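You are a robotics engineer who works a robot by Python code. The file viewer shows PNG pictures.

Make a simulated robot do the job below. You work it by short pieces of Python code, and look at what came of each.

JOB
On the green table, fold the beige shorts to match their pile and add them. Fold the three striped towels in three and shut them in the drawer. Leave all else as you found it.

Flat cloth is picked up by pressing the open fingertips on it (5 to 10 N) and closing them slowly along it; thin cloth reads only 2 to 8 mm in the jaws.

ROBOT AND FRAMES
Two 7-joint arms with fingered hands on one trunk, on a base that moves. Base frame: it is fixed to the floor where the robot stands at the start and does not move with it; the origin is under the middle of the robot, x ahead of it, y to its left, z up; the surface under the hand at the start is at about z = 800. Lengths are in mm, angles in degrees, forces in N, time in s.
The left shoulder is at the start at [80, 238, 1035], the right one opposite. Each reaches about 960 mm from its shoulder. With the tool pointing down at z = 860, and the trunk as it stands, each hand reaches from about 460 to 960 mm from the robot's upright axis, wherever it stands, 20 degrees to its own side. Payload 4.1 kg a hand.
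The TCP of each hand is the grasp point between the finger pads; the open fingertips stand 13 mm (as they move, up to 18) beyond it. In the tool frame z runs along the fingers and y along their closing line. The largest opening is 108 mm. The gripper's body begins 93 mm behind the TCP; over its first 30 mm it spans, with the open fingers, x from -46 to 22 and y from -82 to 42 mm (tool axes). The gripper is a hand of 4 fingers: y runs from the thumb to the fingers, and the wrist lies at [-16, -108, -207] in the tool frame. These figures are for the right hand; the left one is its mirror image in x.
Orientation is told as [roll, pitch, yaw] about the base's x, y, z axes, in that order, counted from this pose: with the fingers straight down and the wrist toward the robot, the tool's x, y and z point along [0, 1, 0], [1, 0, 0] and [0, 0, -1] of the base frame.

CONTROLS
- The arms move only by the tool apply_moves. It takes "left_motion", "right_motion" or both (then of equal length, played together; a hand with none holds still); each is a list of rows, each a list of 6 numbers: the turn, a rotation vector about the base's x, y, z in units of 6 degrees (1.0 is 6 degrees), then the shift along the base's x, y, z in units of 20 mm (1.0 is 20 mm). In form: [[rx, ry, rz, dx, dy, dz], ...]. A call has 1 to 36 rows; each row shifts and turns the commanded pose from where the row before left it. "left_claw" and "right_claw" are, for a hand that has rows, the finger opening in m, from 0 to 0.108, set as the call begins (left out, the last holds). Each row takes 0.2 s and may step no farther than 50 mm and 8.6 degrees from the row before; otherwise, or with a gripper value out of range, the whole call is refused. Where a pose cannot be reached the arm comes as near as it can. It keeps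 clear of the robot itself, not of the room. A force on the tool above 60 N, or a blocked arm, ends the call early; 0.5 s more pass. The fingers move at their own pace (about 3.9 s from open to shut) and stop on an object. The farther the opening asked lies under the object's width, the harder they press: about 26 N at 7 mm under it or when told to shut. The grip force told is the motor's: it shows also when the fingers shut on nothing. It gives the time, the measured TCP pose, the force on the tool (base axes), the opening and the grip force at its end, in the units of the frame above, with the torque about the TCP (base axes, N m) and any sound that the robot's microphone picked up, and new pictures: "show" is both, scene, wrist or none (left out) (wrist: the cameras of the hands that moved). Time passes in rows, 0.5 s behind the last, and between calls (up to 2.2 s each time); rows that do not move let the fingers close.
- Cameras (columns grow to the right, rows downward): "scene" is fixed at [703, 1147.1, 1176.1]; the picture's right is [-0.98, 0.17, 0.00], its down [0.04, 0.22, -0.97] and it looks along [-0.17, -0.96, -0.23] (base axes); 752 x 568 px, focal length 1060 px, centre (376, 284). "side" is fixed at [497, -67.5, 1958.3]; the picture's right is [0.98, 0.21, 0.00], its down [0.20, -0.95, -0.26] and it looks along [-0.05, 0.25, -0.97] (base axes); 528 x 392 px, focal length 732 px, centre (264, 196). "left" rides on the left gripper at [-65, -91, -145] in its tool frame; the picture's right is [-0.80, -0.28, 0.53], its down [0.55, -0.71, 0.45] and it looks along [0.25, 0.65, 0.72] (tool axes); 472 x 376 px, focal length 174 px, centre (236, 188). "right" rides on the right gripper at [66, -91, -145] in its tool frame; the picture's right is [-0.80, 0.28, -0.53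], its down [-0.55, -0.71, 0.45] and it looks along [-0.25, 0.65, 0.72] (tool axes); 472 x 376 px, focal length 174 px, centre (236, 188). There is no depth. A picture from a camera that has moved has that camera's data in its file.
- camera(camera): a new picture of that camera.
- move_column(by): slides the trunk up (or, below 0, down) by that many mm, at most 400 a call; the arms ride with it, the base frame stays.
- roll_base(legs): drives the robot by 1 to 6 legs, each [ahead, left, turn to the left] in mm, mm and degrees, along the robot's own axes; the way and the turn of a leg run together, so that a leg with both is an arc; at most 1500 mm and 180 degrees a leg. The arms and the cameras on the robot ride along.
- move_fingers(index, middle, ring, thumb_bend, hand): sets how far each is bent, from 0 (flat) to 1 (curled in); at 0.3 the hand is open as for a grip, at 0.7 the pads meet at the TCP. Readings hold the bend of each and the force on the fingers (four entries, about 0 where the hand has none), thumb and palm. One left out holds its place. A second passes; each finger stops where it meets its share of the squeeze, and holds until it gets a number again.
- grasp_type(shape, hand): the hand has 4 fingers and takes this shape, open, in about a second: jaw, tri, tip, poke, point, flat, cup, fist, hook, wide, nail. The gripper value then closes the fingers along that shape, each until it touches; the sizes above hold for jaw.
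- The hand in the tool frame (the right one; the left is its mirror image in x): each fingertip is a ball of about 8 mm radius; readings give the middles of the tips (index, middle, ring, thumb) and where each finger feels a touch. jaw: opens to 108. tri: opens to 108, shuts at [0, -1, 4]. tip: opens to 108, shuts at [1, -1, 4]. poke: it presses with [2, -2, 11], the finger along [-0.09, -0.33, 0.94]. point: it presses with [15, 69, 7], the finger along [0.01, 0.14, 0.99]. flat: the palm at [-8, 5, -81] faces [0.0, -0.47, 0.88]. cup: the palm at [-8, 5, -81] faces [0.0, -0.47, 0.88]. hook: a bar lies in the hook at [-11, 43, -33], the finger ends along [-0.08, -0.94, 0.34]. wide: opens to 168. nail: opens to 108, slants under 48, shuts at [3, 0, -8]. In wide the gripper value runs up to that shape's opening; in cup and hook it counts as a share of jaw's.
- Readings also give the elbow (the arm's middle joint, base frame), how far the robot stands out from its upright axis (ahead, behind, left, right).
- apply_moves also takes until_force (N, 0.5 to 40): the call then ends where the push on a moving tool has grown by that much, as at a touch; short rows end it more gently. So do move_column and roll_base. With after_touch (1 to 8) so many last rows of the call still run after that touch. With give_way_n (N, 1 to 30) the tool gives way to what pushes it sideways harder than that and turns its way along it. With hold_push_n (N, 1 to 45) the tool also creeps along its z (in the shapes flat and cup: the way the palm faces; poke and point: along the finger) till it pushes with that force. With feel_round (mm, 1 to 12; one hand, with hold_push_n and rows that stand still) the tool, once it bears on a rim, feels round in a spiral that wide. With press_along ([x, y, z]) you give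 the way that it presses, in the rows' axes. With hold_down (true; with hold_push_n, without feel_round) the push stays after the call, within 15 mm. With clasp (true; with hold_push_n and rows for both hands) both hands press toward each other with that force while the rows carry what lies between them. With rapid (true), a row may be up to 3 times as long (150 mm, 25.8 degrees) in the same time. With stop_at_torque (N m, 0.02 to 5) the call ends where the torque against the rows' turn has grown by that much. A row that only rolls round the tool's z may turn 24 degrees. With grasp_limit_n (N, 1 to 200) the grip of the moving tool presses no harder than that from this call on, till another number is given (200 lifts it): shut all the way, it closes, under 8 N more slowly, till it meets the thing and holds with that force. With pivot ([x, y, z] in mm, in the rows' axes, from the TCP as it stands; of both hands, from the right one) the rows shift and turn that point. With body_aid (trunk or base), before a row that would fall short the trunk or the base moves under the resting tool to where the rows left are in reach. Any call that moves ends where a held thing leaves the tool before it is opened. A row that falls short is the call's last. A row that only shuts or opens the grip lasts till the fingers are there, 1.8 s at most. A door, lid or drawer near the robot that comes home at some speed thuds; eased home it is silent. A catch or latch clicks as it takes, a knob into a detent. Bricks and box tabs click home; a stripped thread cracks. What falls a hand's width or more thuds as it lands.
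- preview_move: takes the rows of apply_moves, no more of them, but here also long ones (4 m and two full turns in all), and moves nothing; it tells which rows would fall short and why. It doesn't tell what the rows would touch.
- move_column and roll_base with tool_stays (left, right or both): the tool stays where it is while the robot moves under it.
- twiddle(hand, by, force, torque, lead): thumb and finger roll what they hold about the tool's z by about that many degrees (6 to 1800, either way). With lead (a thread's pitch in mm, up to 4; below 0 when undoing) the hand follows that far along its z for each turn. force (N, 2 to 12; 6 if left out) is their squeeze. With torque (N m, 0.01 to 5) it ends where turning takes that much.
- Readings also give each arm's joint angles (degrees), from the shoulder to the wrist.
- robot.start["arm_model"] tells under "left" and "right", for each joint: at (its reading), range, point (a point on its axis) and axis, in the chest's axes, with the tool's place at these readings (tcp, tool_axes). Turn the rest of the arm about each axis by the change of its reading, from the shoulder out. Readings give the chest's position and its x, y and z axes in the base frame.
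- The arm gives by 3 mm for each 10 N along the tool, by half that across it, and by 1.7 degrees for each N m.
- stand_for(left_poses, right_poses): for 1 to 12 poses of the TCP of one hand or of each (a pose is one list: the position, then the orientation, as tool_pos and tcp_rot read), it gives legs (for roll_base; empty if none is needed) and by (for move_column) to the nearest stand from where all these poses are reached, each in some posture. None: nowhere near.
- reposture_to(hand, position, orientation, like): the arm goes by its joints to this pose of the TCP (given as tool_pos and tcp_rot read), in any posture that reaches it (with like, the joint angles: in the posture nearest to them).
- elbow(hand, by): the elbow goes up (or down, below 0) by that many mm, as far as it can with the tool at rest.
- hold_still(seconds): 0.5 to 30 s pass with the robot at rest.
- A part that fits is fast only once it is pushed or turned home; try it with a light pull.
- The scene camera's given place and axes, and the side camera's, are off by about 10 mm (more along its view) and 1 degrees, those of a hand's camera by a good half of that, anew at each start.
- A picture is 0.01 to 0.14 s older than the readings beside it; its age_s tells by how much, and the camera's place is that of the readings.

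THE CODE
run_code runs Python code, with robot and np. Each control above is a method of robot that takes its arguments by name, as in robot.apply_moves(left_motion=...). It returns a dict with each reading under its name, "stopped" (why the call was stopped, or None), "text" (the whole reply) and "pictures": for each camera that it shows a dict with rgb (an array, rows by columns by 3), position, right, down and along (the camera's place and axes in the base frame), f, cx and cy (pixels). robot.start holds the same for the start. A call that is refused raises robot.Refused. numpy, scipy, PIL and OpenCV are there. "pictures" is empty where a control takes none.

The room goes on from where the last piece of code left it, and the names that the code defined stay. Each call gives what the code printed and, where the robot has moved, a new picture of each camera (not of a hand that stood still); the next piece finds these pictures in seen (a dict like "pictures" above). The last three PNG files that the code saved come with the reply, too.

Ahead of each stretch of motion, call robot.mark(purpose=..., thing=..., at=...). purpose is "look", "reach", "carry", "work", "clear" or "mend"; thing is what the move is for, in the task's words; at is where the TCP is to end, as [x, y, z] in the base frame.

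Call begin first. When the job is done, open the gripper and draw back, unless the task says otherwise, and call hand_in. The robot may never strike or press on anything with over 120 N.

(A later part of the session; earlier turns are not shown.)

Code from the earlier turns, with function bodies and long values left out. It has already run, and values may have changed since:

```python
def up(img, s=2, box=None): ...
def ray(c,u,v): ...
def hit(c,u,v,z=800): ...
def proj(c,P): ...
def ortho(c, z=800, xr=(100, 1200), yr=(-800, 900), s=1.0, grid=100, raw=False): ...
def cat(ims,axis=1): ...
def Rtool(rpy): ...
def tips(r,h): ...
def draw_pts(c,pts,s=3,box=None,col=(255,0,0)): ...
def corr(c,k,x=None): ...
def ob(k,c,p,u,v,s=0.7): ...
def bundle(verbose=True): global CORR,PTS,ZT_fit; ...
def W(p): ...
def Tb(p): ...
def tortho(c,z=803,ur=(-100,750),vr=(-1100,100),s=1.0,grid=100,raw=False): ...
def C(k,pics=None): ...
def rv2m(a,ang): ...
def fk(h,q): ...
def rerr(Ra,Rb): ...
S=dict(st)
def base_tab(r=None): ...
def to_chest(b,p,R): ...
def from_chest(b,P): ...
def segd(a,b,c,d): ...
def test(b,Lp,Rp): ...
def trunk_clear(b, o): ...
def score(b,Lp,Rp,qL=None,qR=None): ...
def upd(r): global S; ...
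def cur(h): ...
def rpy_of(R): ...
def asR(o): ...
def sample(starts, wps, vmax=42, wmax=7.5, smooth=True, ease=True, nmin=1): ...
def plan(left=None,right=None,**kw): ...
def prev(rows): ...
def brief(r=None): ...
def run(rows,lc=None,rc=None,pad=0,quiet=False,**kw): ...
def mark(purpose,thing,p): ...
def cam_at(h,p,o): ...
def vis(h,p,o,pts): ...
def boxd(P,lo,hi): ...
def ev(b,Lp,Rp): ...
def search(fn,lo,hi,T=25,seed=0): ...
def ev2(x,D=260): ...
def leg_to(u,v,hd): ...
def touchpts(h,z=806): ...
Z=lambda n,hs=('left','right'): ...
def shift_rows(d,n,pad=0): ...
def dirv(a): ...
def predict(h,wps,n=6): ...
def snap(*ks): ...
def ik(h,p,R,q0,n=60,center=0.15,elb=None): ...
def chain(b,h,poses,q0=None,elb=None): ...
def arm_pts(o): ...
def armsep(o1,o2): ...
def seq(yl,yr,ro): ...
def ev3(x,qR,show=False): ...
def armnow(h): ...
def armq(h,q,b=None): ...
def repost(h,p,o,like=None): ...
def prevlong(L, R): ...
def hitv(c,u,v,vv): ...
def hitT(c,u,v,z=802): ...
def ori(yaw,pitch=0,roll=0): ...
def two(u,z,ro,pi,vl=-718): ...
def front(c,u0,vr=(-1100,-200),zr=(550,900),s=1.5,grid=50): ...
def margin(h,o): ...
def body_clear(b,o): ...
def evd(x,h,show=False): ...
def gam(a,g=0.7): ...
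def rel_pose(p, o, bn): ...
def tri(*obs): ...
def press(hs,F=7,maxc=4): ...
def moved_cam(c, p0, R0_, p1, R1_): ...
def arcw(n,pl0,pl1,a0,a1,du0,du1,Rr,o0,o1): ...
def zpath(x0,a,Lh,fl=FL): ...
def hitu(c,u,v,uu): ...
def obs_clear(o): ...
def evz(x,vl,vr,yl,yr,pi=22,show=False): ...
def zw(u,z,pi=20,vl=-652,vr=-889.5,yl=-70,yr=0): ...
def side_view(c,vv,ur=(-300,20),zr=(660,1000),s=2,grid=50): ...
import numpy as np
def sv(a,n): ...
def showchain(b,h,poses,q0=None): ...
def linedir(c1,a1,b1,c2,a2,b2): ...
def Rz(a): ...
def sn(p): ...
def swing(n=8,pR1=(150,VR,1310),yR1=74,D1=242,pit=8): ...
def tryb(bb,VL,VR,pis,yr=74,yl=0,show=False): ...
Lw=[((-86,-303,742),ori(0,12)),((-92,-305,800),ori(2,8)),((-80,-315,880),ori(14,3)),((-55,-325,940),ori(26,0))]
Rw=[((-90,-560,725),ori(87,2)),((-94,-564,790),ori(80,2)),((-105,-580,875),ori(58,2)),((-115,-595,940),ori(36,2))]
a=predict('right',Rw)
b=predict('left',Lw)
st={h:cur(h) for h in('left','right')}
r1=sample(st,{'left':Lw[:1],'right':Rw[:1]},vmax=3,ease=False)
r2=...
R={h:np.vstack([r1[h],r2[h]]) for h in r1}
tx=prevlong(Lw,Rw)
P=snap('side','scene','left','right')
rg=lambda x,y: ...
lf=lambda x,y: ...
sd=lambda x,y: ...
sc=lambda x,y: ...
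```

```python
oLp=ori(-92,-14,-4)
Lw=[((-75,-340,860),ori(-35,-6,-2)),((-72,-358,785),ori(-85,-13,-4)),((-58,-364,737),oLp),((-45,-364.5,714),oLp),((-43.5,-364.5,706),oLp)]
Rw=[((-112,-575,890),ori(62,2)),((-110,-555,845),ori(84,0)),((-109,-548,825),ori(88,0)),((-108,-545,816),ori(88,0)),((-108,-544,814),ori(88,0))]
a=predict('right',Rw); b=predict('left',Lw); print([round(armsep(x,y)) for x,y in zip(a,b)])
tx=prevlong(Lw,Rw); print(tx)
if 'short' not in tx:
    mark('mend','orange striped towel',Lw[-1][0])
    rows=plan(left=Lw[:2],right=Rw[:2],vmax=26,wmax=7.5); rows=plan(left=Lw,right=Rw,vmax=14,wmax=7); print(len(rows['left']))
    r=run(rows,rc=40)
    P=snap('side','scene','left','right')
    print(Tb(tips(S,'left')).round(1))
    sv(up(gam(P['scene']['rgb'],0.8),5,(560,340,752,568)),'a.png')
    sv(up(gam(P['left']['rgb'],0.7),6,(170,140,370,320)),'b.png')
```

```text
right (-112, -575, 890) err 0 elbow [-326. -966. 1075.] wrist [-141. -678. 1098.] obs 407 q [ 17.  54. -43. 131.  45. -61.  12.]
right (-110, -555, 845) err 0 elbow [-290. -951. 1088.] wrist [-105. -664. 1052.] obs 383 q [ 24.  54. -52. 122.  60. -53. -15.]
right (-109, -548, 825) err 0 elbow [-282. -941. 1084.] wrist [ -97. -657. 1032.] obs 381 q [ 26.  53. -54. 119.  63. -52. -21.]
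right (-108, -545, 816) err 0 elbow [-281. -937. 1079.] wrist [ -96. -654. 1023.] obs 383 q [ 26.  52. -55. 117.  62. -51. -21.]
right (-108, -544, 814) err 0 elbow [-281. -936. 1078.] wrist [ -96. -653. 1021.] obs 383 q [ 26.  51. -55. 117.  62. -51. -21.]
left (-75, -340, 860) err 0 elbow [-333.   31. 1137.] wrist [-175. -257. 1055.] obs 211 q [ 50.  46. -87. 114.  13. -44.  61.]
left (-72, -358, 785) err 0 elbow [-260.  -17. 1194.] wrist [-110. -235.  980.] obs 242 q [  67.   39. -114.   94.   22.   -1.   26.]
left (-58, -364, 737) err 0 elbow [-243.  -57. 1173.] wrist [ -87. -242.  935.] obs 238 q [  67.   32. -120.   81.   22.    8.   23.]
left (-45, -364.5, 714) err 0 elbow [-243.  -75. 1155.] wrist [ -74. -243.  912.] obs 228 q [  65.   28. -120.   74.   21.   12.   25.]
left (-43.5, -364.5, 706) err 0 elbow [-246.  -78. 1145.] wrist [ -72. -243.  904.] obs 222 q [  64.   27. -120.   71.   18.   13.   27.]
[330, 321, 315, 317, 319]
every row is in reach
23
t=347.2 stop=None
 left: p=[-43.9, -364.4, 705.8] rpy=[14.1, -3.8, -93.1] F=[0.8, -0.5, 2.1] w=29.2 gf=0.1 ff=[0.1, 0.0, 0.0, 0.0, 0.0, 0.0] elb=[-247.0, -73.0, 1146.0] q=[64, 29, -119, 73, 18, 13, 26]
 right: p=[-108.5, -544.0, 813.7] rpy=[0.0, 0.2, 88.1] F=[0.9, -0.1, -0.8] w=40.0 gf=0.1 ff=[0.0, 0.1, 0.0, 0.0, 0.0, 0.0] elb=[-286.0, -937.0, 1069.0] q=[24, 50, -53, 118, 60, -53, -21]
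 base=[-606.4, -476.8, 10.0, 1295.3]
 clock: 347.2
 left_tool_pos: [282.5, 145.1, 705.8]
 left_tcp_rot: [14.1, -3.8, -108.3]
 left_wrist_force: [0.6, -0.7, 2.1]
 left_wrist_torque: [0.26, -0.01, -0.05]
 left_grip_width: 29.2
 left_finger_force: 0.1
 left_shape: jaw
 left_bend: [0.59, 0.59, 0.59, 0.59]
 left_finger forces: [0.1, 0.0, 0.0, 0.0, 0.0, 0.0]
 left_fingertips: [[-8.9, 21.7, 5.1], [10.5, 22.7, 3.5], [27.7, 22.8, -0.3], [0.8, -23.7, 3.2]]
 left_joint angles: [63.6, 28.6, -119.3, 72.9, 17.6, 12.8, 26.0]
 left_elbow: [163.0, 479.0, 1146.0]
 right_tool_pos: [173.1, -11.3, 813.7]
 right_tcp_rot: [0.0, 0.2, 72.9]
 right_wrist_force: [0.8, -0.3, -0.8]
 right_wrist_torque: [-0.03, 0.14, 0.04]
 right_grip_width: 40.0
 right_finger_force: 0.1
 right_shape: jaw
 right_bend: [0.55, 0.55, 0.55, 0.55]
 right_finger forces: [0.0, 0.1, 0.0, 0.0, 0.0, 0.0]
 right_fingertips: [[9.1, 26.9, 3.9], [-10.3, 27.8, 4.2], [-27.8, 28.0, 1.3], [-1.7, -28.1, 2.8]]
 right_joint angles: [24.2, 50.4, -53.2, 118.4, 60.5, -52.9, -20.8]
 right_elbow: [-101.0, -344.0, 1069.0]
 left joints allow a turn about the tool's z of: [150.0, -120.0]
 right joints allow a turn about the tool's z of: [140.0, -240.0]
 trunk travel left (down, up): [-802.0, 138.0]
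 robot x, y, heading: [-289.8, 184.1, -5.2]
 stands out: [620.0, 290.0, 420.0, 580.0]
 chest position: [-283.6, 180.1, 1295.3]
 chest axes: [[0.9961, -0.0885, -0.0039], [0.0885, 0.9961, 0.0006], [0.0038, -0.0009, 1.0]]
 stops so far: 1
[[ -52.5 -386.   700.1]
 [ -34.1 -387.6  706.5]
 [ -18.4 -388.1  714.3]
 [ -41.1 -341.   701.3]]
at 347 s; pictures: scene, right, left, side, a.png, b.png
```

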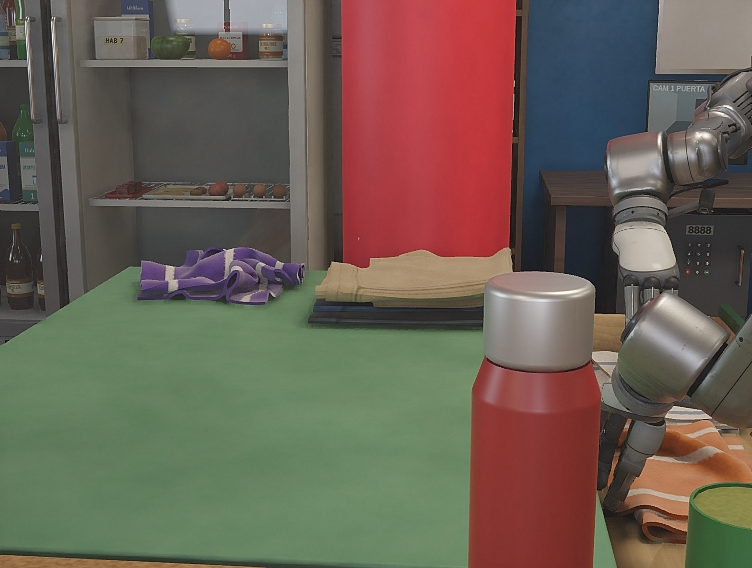

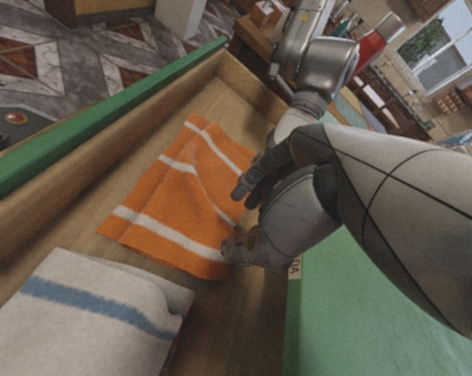

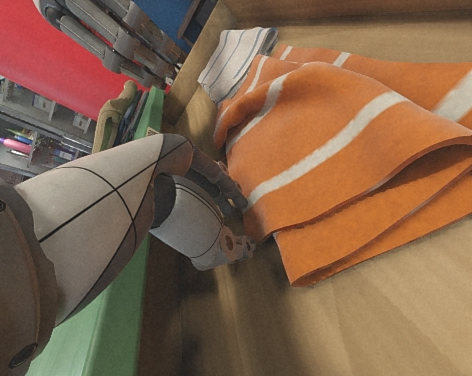

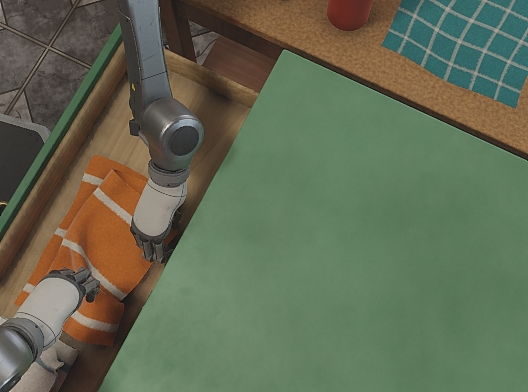

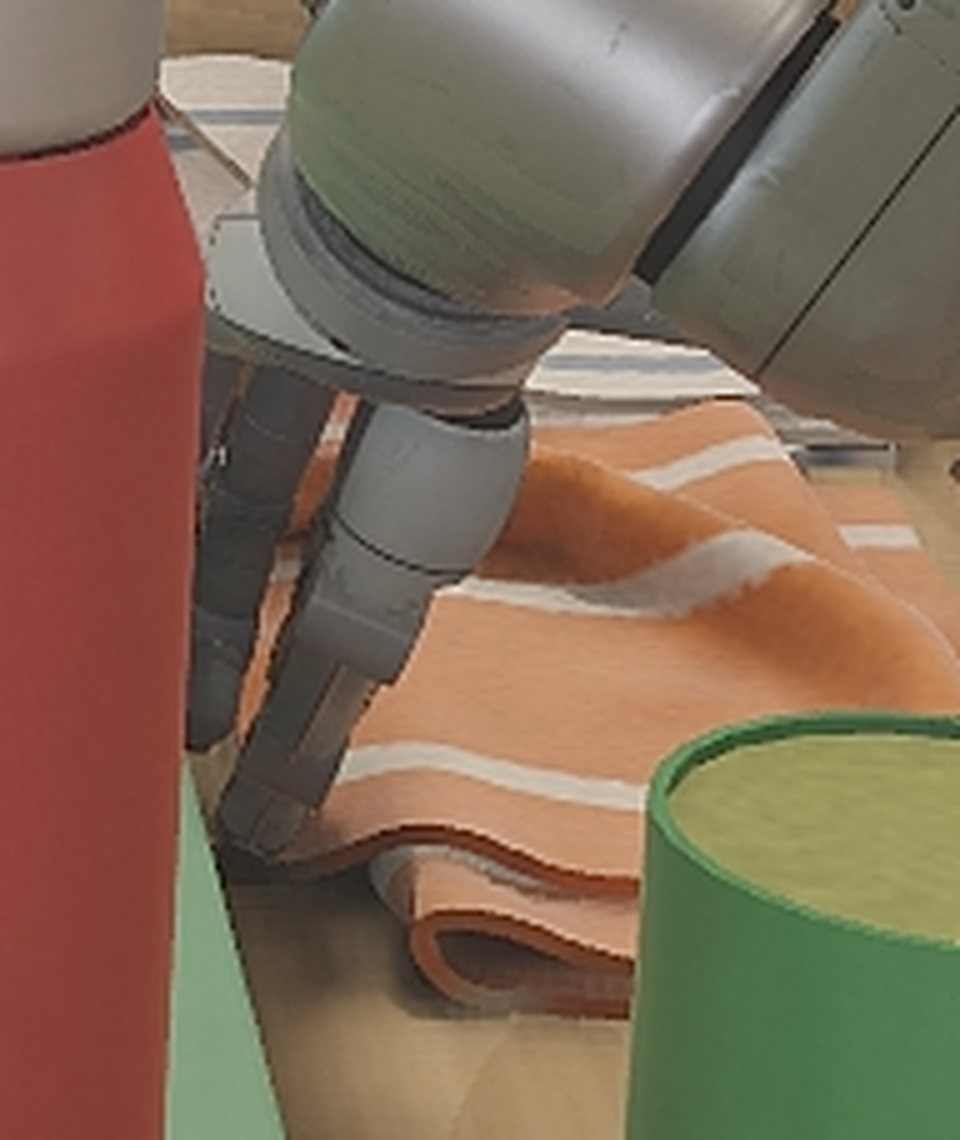

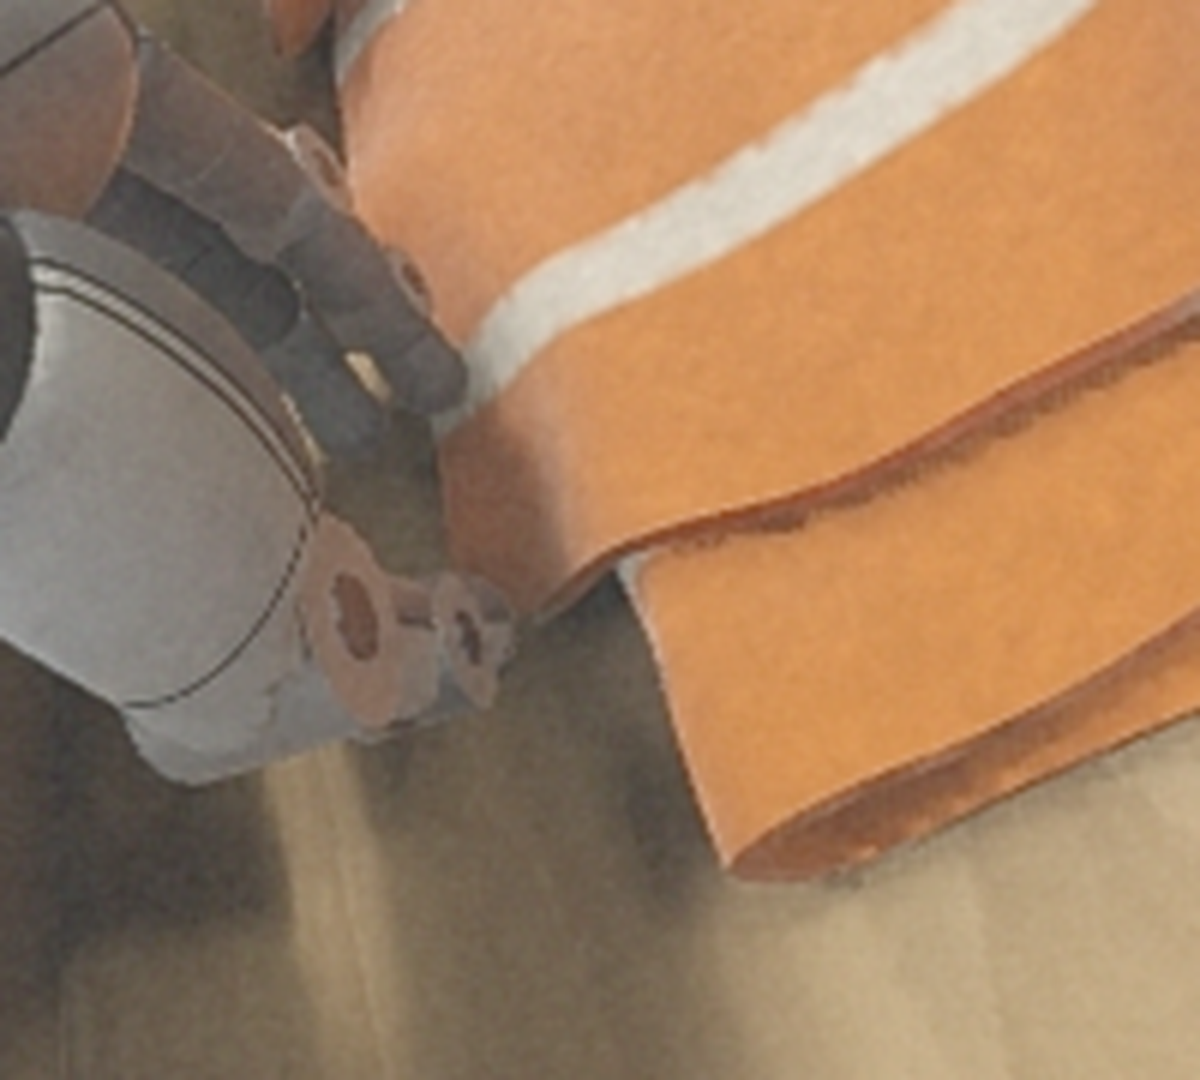

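```python
print(cur('left')[0],cur('right')[0],base_tab())
mark('mend','orange striped towel',(-43,-364,701))
press(('left',),F=6,maxc=3)
print(Tb(tips(S,'left')).round(1))
r=run(Z(8,('left',)),lc=0,hold_push_n=6)
P=snap('side','scene','left','right')
sv(up(gam(P['scene']['rgb'],0.8),5,(560,340,752,568)),'a.png')
sv(up(gam(P['left']['rgb'],0.7),6,(170,140,370,320)),'b.png')
```

```text
[ -43.9 -364.4  705.8] [-108.5 -544.   813.7] [-606.4 -476.8   10.  1295.3]
press [np.float64(702.9)] [3.1]
press [np.float64(701.3)] [4.7]
[[ -52.  -386.6  696.7]
 [ -33.4 -388.1  702. ]
 [ -17.6 -388.6  709.8]
 [ -40.3 -341.5  696.8]]
t=353.1 stop=None
 left: p=[-41.8, -364.3, 702.3] rpy=[14.1, -3.9, -93.0] F=[1.9, -0.8, 6.7] w=0.0 gf=26.2 ff=[0.0, 0.0, 0.0, 0.0, 0.0, 0.1] elb=[-247.0, -77.0, 1143.0] q=[63, 28, -120, 72, 18, 14, 26]
 right: p=[-108.5, -544.0, 813.8] rpy=[-0.0, 0.1, 88.1] F=[0.9, -0.3, -0.8] w=40.0 gf=0.1 ff=[0.1, 0.0, 0.1, 0.1, 0.0, 0.1] elb=[-286.0, -937.0, 1069.0] q=[24, 50, -53, 118, 60, -53, -21]
 base=[-606.4, -476.8, 10.0, 1295.3]
 clock: 353.1
 left_tool_pos: [284.5, 144.6, 702.3]
 left_tcp_rot: [14.1, -3.9, -108.2]
 left_wrist_force: [1.6, -1.3, 6.7]
 left_mean force: [1.51, -1.8, 6.57]
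 left_wrist_torque: [0.4, 0.12, -0.05]
 left_grip_width: 0.0
 left_finger_force: 26.2
 left_shape: jaw
 left_bend: [0.66, 0.74, 0.71, 0.7]
 left_finger forces: [0.0, 0.0, 0.0, 0.0, 0.0, 0.1]
 left_fingertips: [[-9.8, 11.8, 4.3], [11.0, -6.2, 0.5], [28.6, 2.4, 0.9], [-2.6, -0.7, 3.1]]
 left_joint angles: [63.3, 28.0, -119.5, 71.5, 17.9, 13.7, 25.9]
 left_elbow: [162.0, 476.0, 1143.0]
 right_tool_pos: [173.1, -11.3, 813.8]
 right_tcp_rot: [0.0, 0.1, 72.9]
 right_wrist_force: [0.8, -0.5, -0.8]
 right_mean force: [0.79, -0.51, -0.8]
 right_wrist_torque: [-0.02, 0.16, 0.04]
 right_grip_width: 40.0
 right_finger_force: 0.1
 right_shape: jaw
 right_bend: [0.55, 0.55, 0.55, 0.55]
 right_finger forces: [0.1, 0.0, 0.1, 0.1, 0.0, 0.1]
 right_fingertips: [[9.1, 26.9, 3.9], [-10.3, 27.8, 4.2], [-27.8, 28.0, 1.3], [-1.7, -28.1, 2.8]]
 right_joint angles: [24.2, 50.4, -53.2, 118.3, 60.5, -52.9, -20.8]
 right_elbow: [-101.0, -344.0, 1069.0]
 left joints allow a turn about the tool's z of: [150.0, -110.0]
 trunk travel left (down, up): [-802.0, 138.0]
 robot x, y, heading: [-289.8, 184.1, -5.2]
 stands out: [620.0, 290.0, 420.0, 580.0]
 chest position: [-284.2, 180.0, 1295.3]
 chest axes: [[0.9961, -0.0885, -0.0034], [0.0885, 0.9961, 0.0007], [0.0033, -0.001, 1.0]]
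 stops so far: 1
at 353 s; pictures: scene, left, side, a.png, b.png
```

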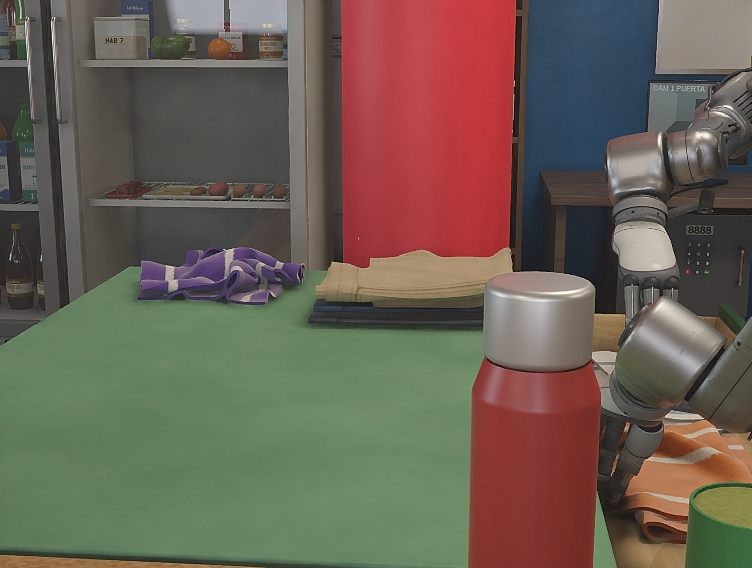

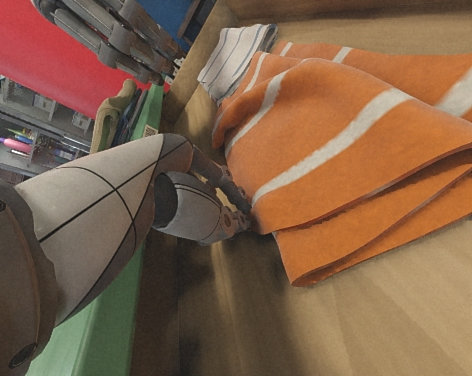

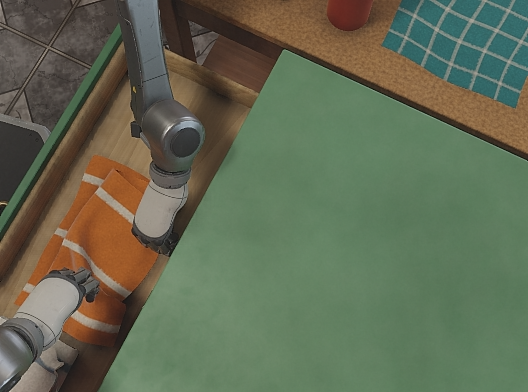

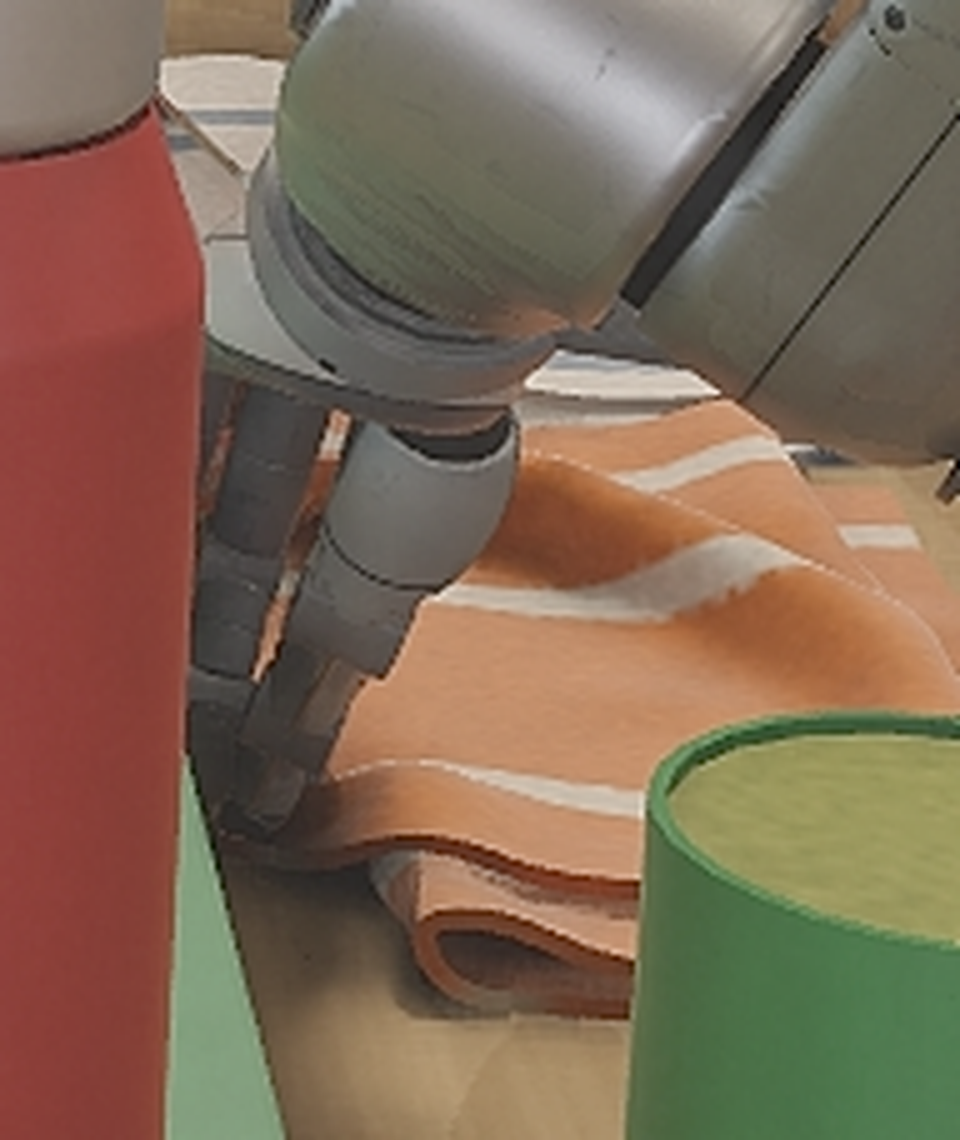

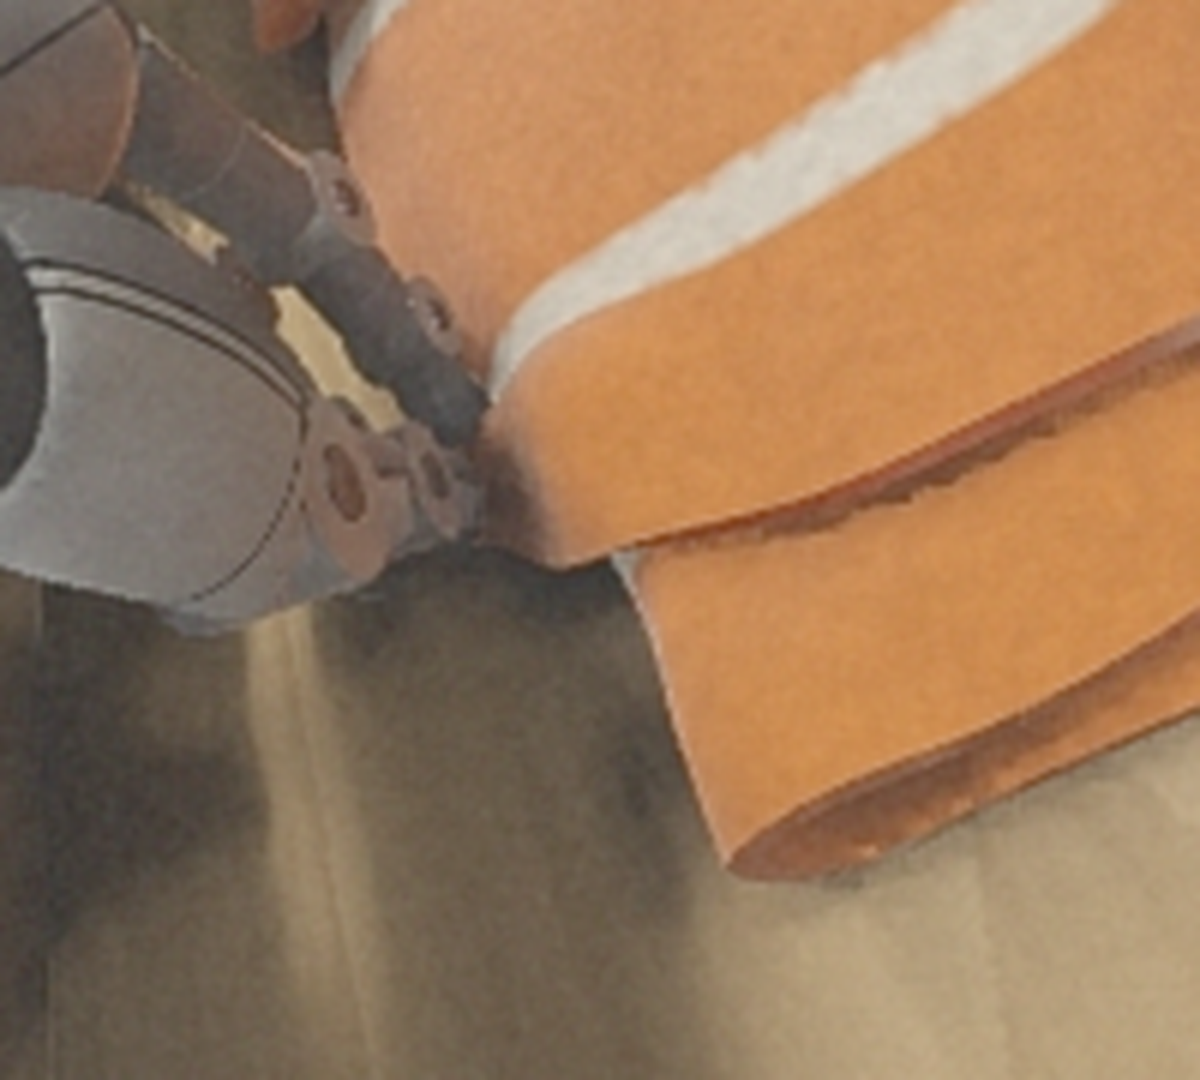

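```python
def brief(r=None):
    r=r or S
    print(f"t={r.get('clock')} stop={r.get('stopped')}")
    for h in('left','right'):
        p,R_=cur(h)
        print(f" {h}: p={p.round(1).tolist()} rot={np.round(S[h+'_tcp_rot'],1).tolist()} F={S[h+'_wrist_force']} w={S[h+'_grip_width']} gf={S[h+'_finger_force']} elb={Tb(np.array(S[h+'_elbow'])).round().tolist()} q={np.round(S[h+'_joint angles']).astype(int).tolist()}")
    print(' base',np.round(base_tab(),1).tolist())
    for l in r.get('text','').split('\n'):
        if any(k in l.lower() for k in('sound','heard','thud','click','bump','short','left the','slip','fell')): print(' !',l[:200])
rows=plan(left=[((-45,-361,716),oLp),((-50,-350,729),ori(-92,-12,-4))],vmax=7)
mark('mend','orange striped towel',(-50,-350,729))
r=run(rows)
P=snap('side','scene','left','right')
sv(up(gam(P['scene']['rgb'],0.8),5,(560,340,752,568)),'a.png')
sv(up(gam(P['left']['rgb'],0.7),4,(170,20,472,320)),'b.png')
sv(tortho(P['side'],700,(-290,-10),(-700,-240),2.4,50),'c.png')
```

```text
t=354.8 stop=None
 left: p=[-50.9, -350.2, 726.9] rot=[12.0, -3.0, -108.0] F=[0.5, -1.4, -0.6] w=0.0 gf=26.0 elb=[-240.0, -61.0, 1174.0] q=[67, 31, -122, 78, 18, 13, 29]
 right: p=[-108.3, -544.1, 813.7] rot=[0.0, 0.1, 72.9] F=[1.0, -0.5, -0.8] w=40.0 gf=0.0 elb=[-286.0, -937.0, 1069.0] q=[24, 50, -53, 118, 60, -53, -21]
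 base [-606.4, -476.8, 10.0, 1295.2]
at 355 s; pictures: scene, left, side, a.png, b.png, c.png
```

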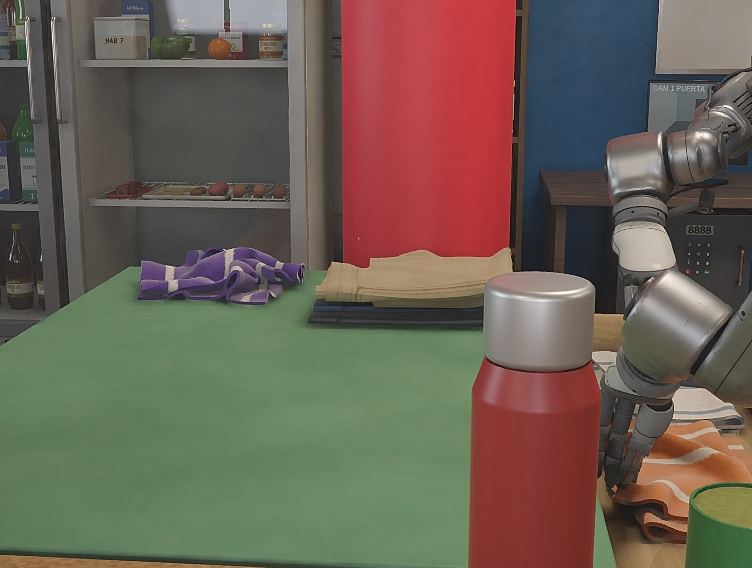

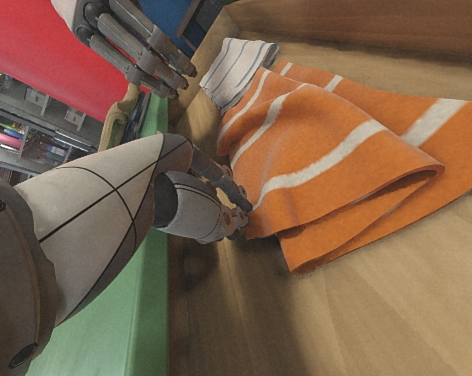

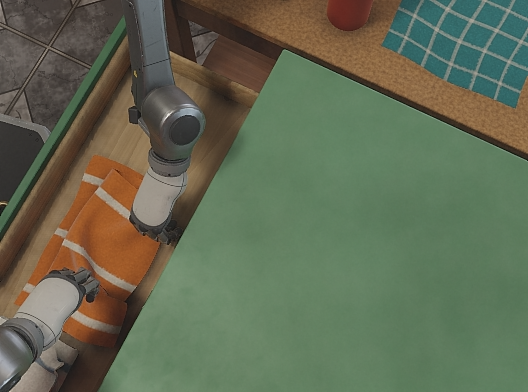

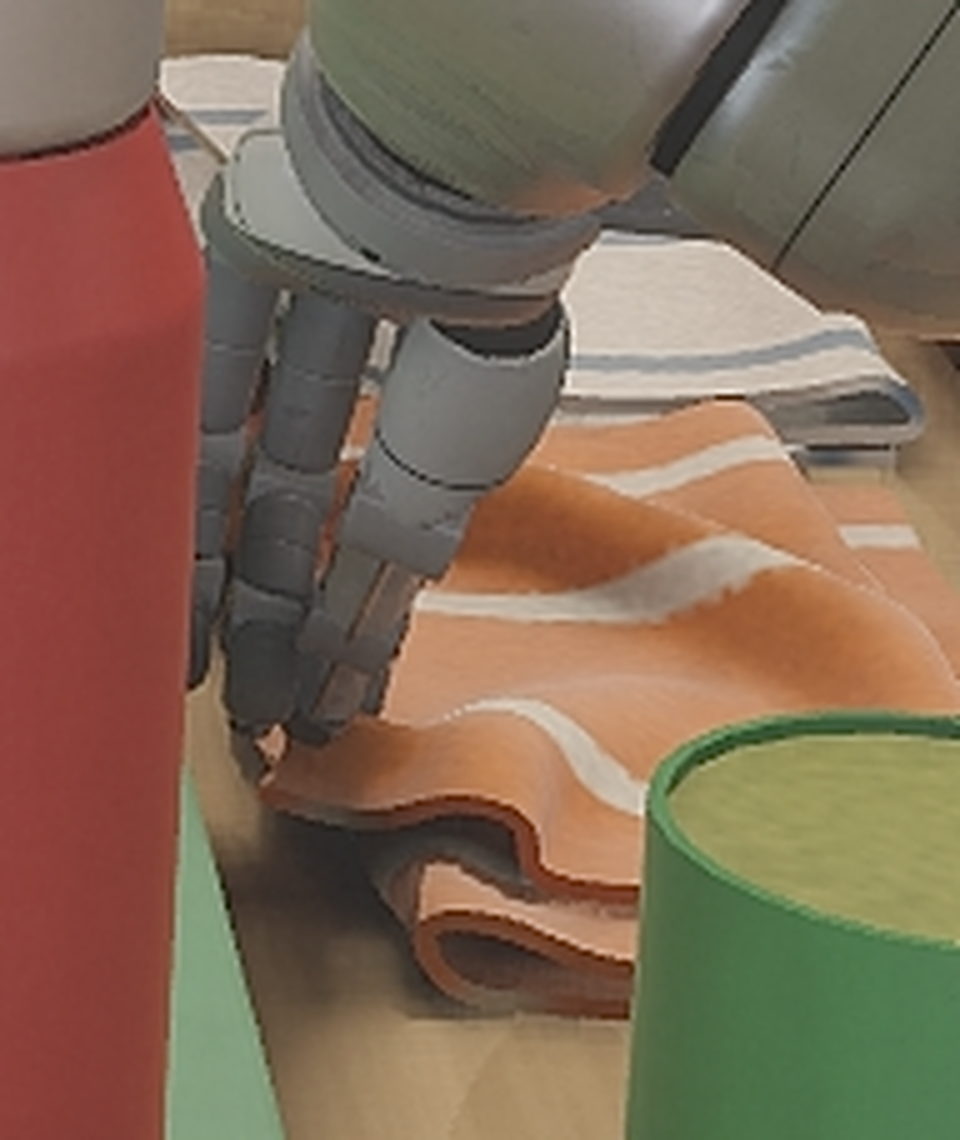

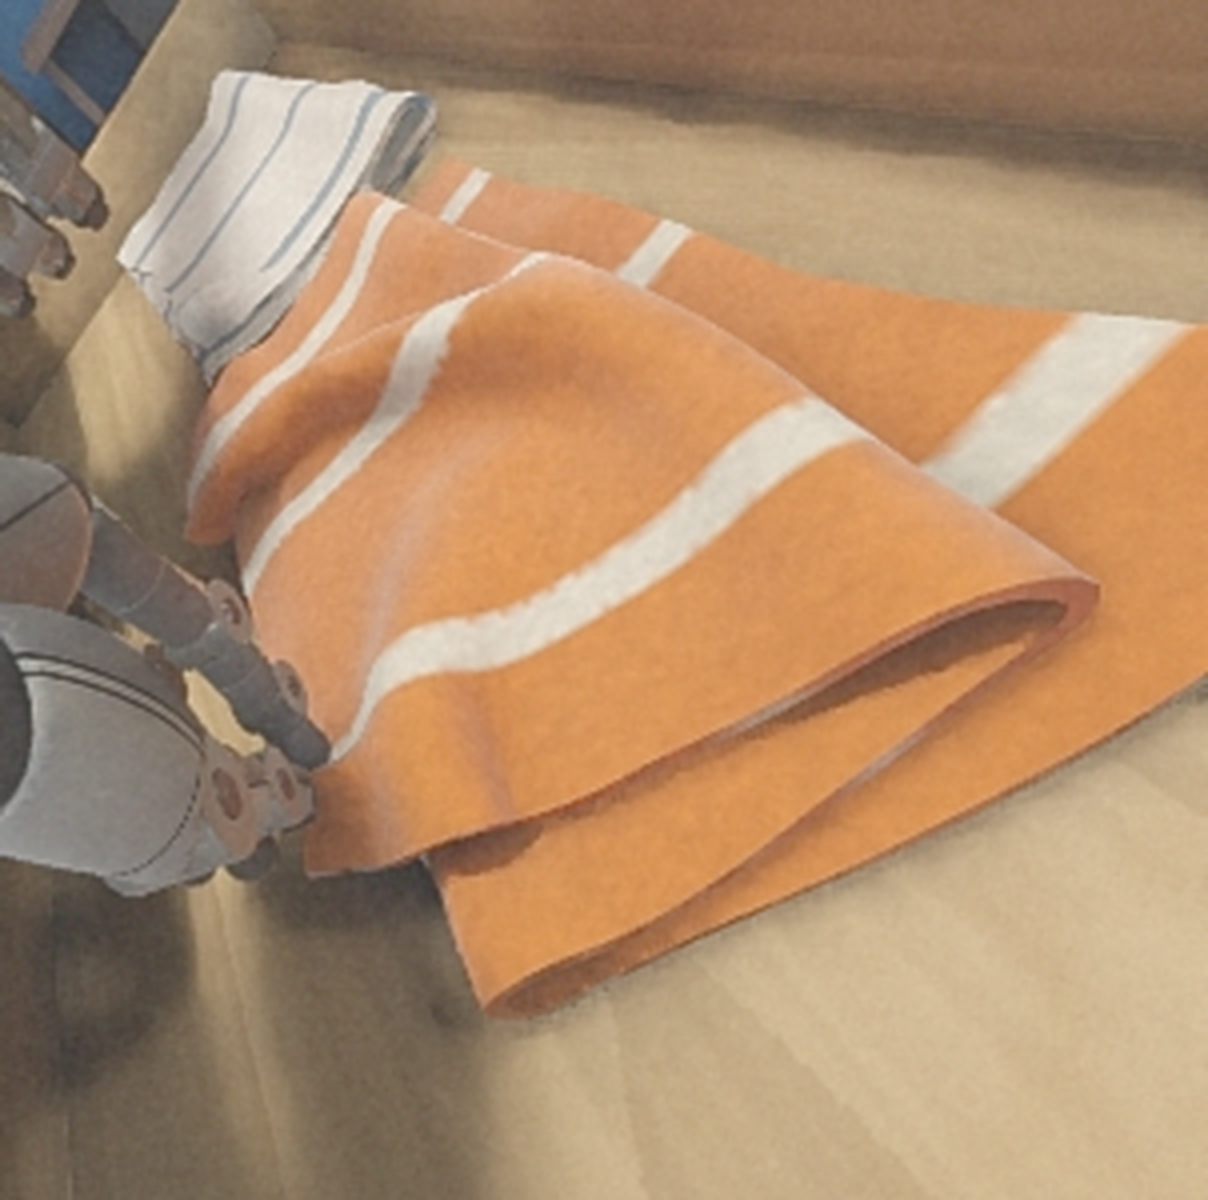

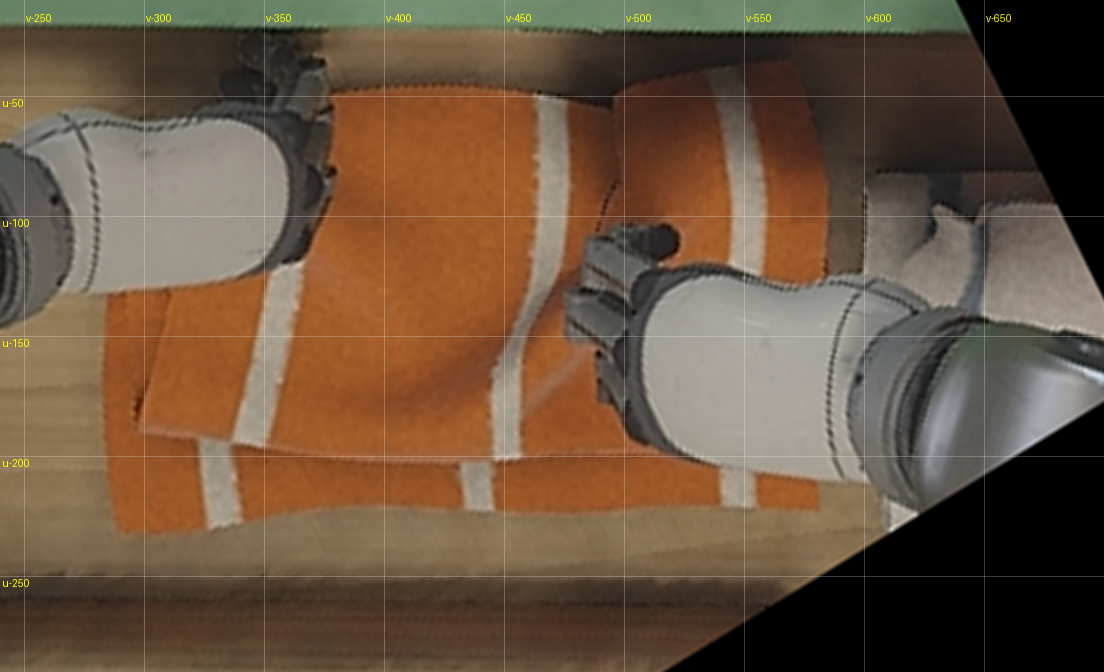

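```python
print([hitT(P['side'],x,y,692).round(1) for x,y in[(113.5,346),(118.5,328)]])
oRp=ori(86,-14,4)
Rw=[((-76,-549,780),ori(87,-10,3)),((-61,-550.5,738),oRp),((-49.5,-551,715),oRp),((-48,-551,705),oRp)]
a=predict('right',Rw)
tx=prevlong(None,Rw); print(tx)
if 'short' not in tx:
    mark('mend','orange striped towel',Rw[-1][0])
    rows=plan(right=Rw,vmax=13,wmax=6); print(len(rows['right']))
    r=run(rows,rc=30)
    P=snap('side','scene','left','right')
    print(Tb(tips(S,'right')).round(1))
    sv(up(gam(P['right']['rgb'],0.7),6,(130,140,330,320)),'b.png')
    sv(up(gam(P['left']['rgb'],0.7),6,(130,40,330,220)),'a.png')
```

```text
[array([ -37.6, -568.3,  692. ]), array([ -44.7, -538.3,  692. ])]
right (-76, -549, 780) err 0 elbow [-309. -931. 1051.] wrist [-101. -669.  980.] obs 405 q [ 20.  48. -53. 112.  54. -43. -29.]
right (-61, -550.5, 738) err 0 elbow [-320. -918. 1031.] wrist [-101. -674.  933.] obs 417 q [ 18.  45. -54. 104.  51. -36. -34.]
right (-49.5, -551, 715) err 0 elbow [-312. -907. 1028.] wrist [ -89. -674.  910.] obs 414 q [ 20.  44. -55.  99.  54. -33. -38.]
right (-48, -551, 705) err 0 elbow [-312. -902. 1025.] wrist [ -88. -674.  900.] obs 415 q [ 20.  43. -56.  97.  55. -32. -39.]
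every row is in reach
11
t=357.5 stop=None
 left: p=[-51.1, -350.2, 726.8] rot=[12.0, -3.0, -108.0] F=[0.6, -1.2, -0.3] w=0.0 gf=26.1 elb=[-240.0, -61.0, 1174.0] q=[67, 31, -122, 78, 18, 13, 29]
 right: p=[-47.6, -551.2, 704.9] rot=[-14.0, -4.8, 72.0] F=[-0.4, -0.3, 0.1] w=29.2 gf=0.1 elb=[-311.0, -908.0, 1024.0] q=[20, 43, -56, 98, 53, -32, -37]
 base [-606.4, -476.8, 10.0, 1295.3]
[[ -53.9 -527.3  701.2]
 [ -35.9 -530.2  705.9]
 [ -18.8 -529.7  712.9]
 [ -47.1 -574.1  700.2]]
at 358 s; pictures: scene, right, side, b.png, a.png
```

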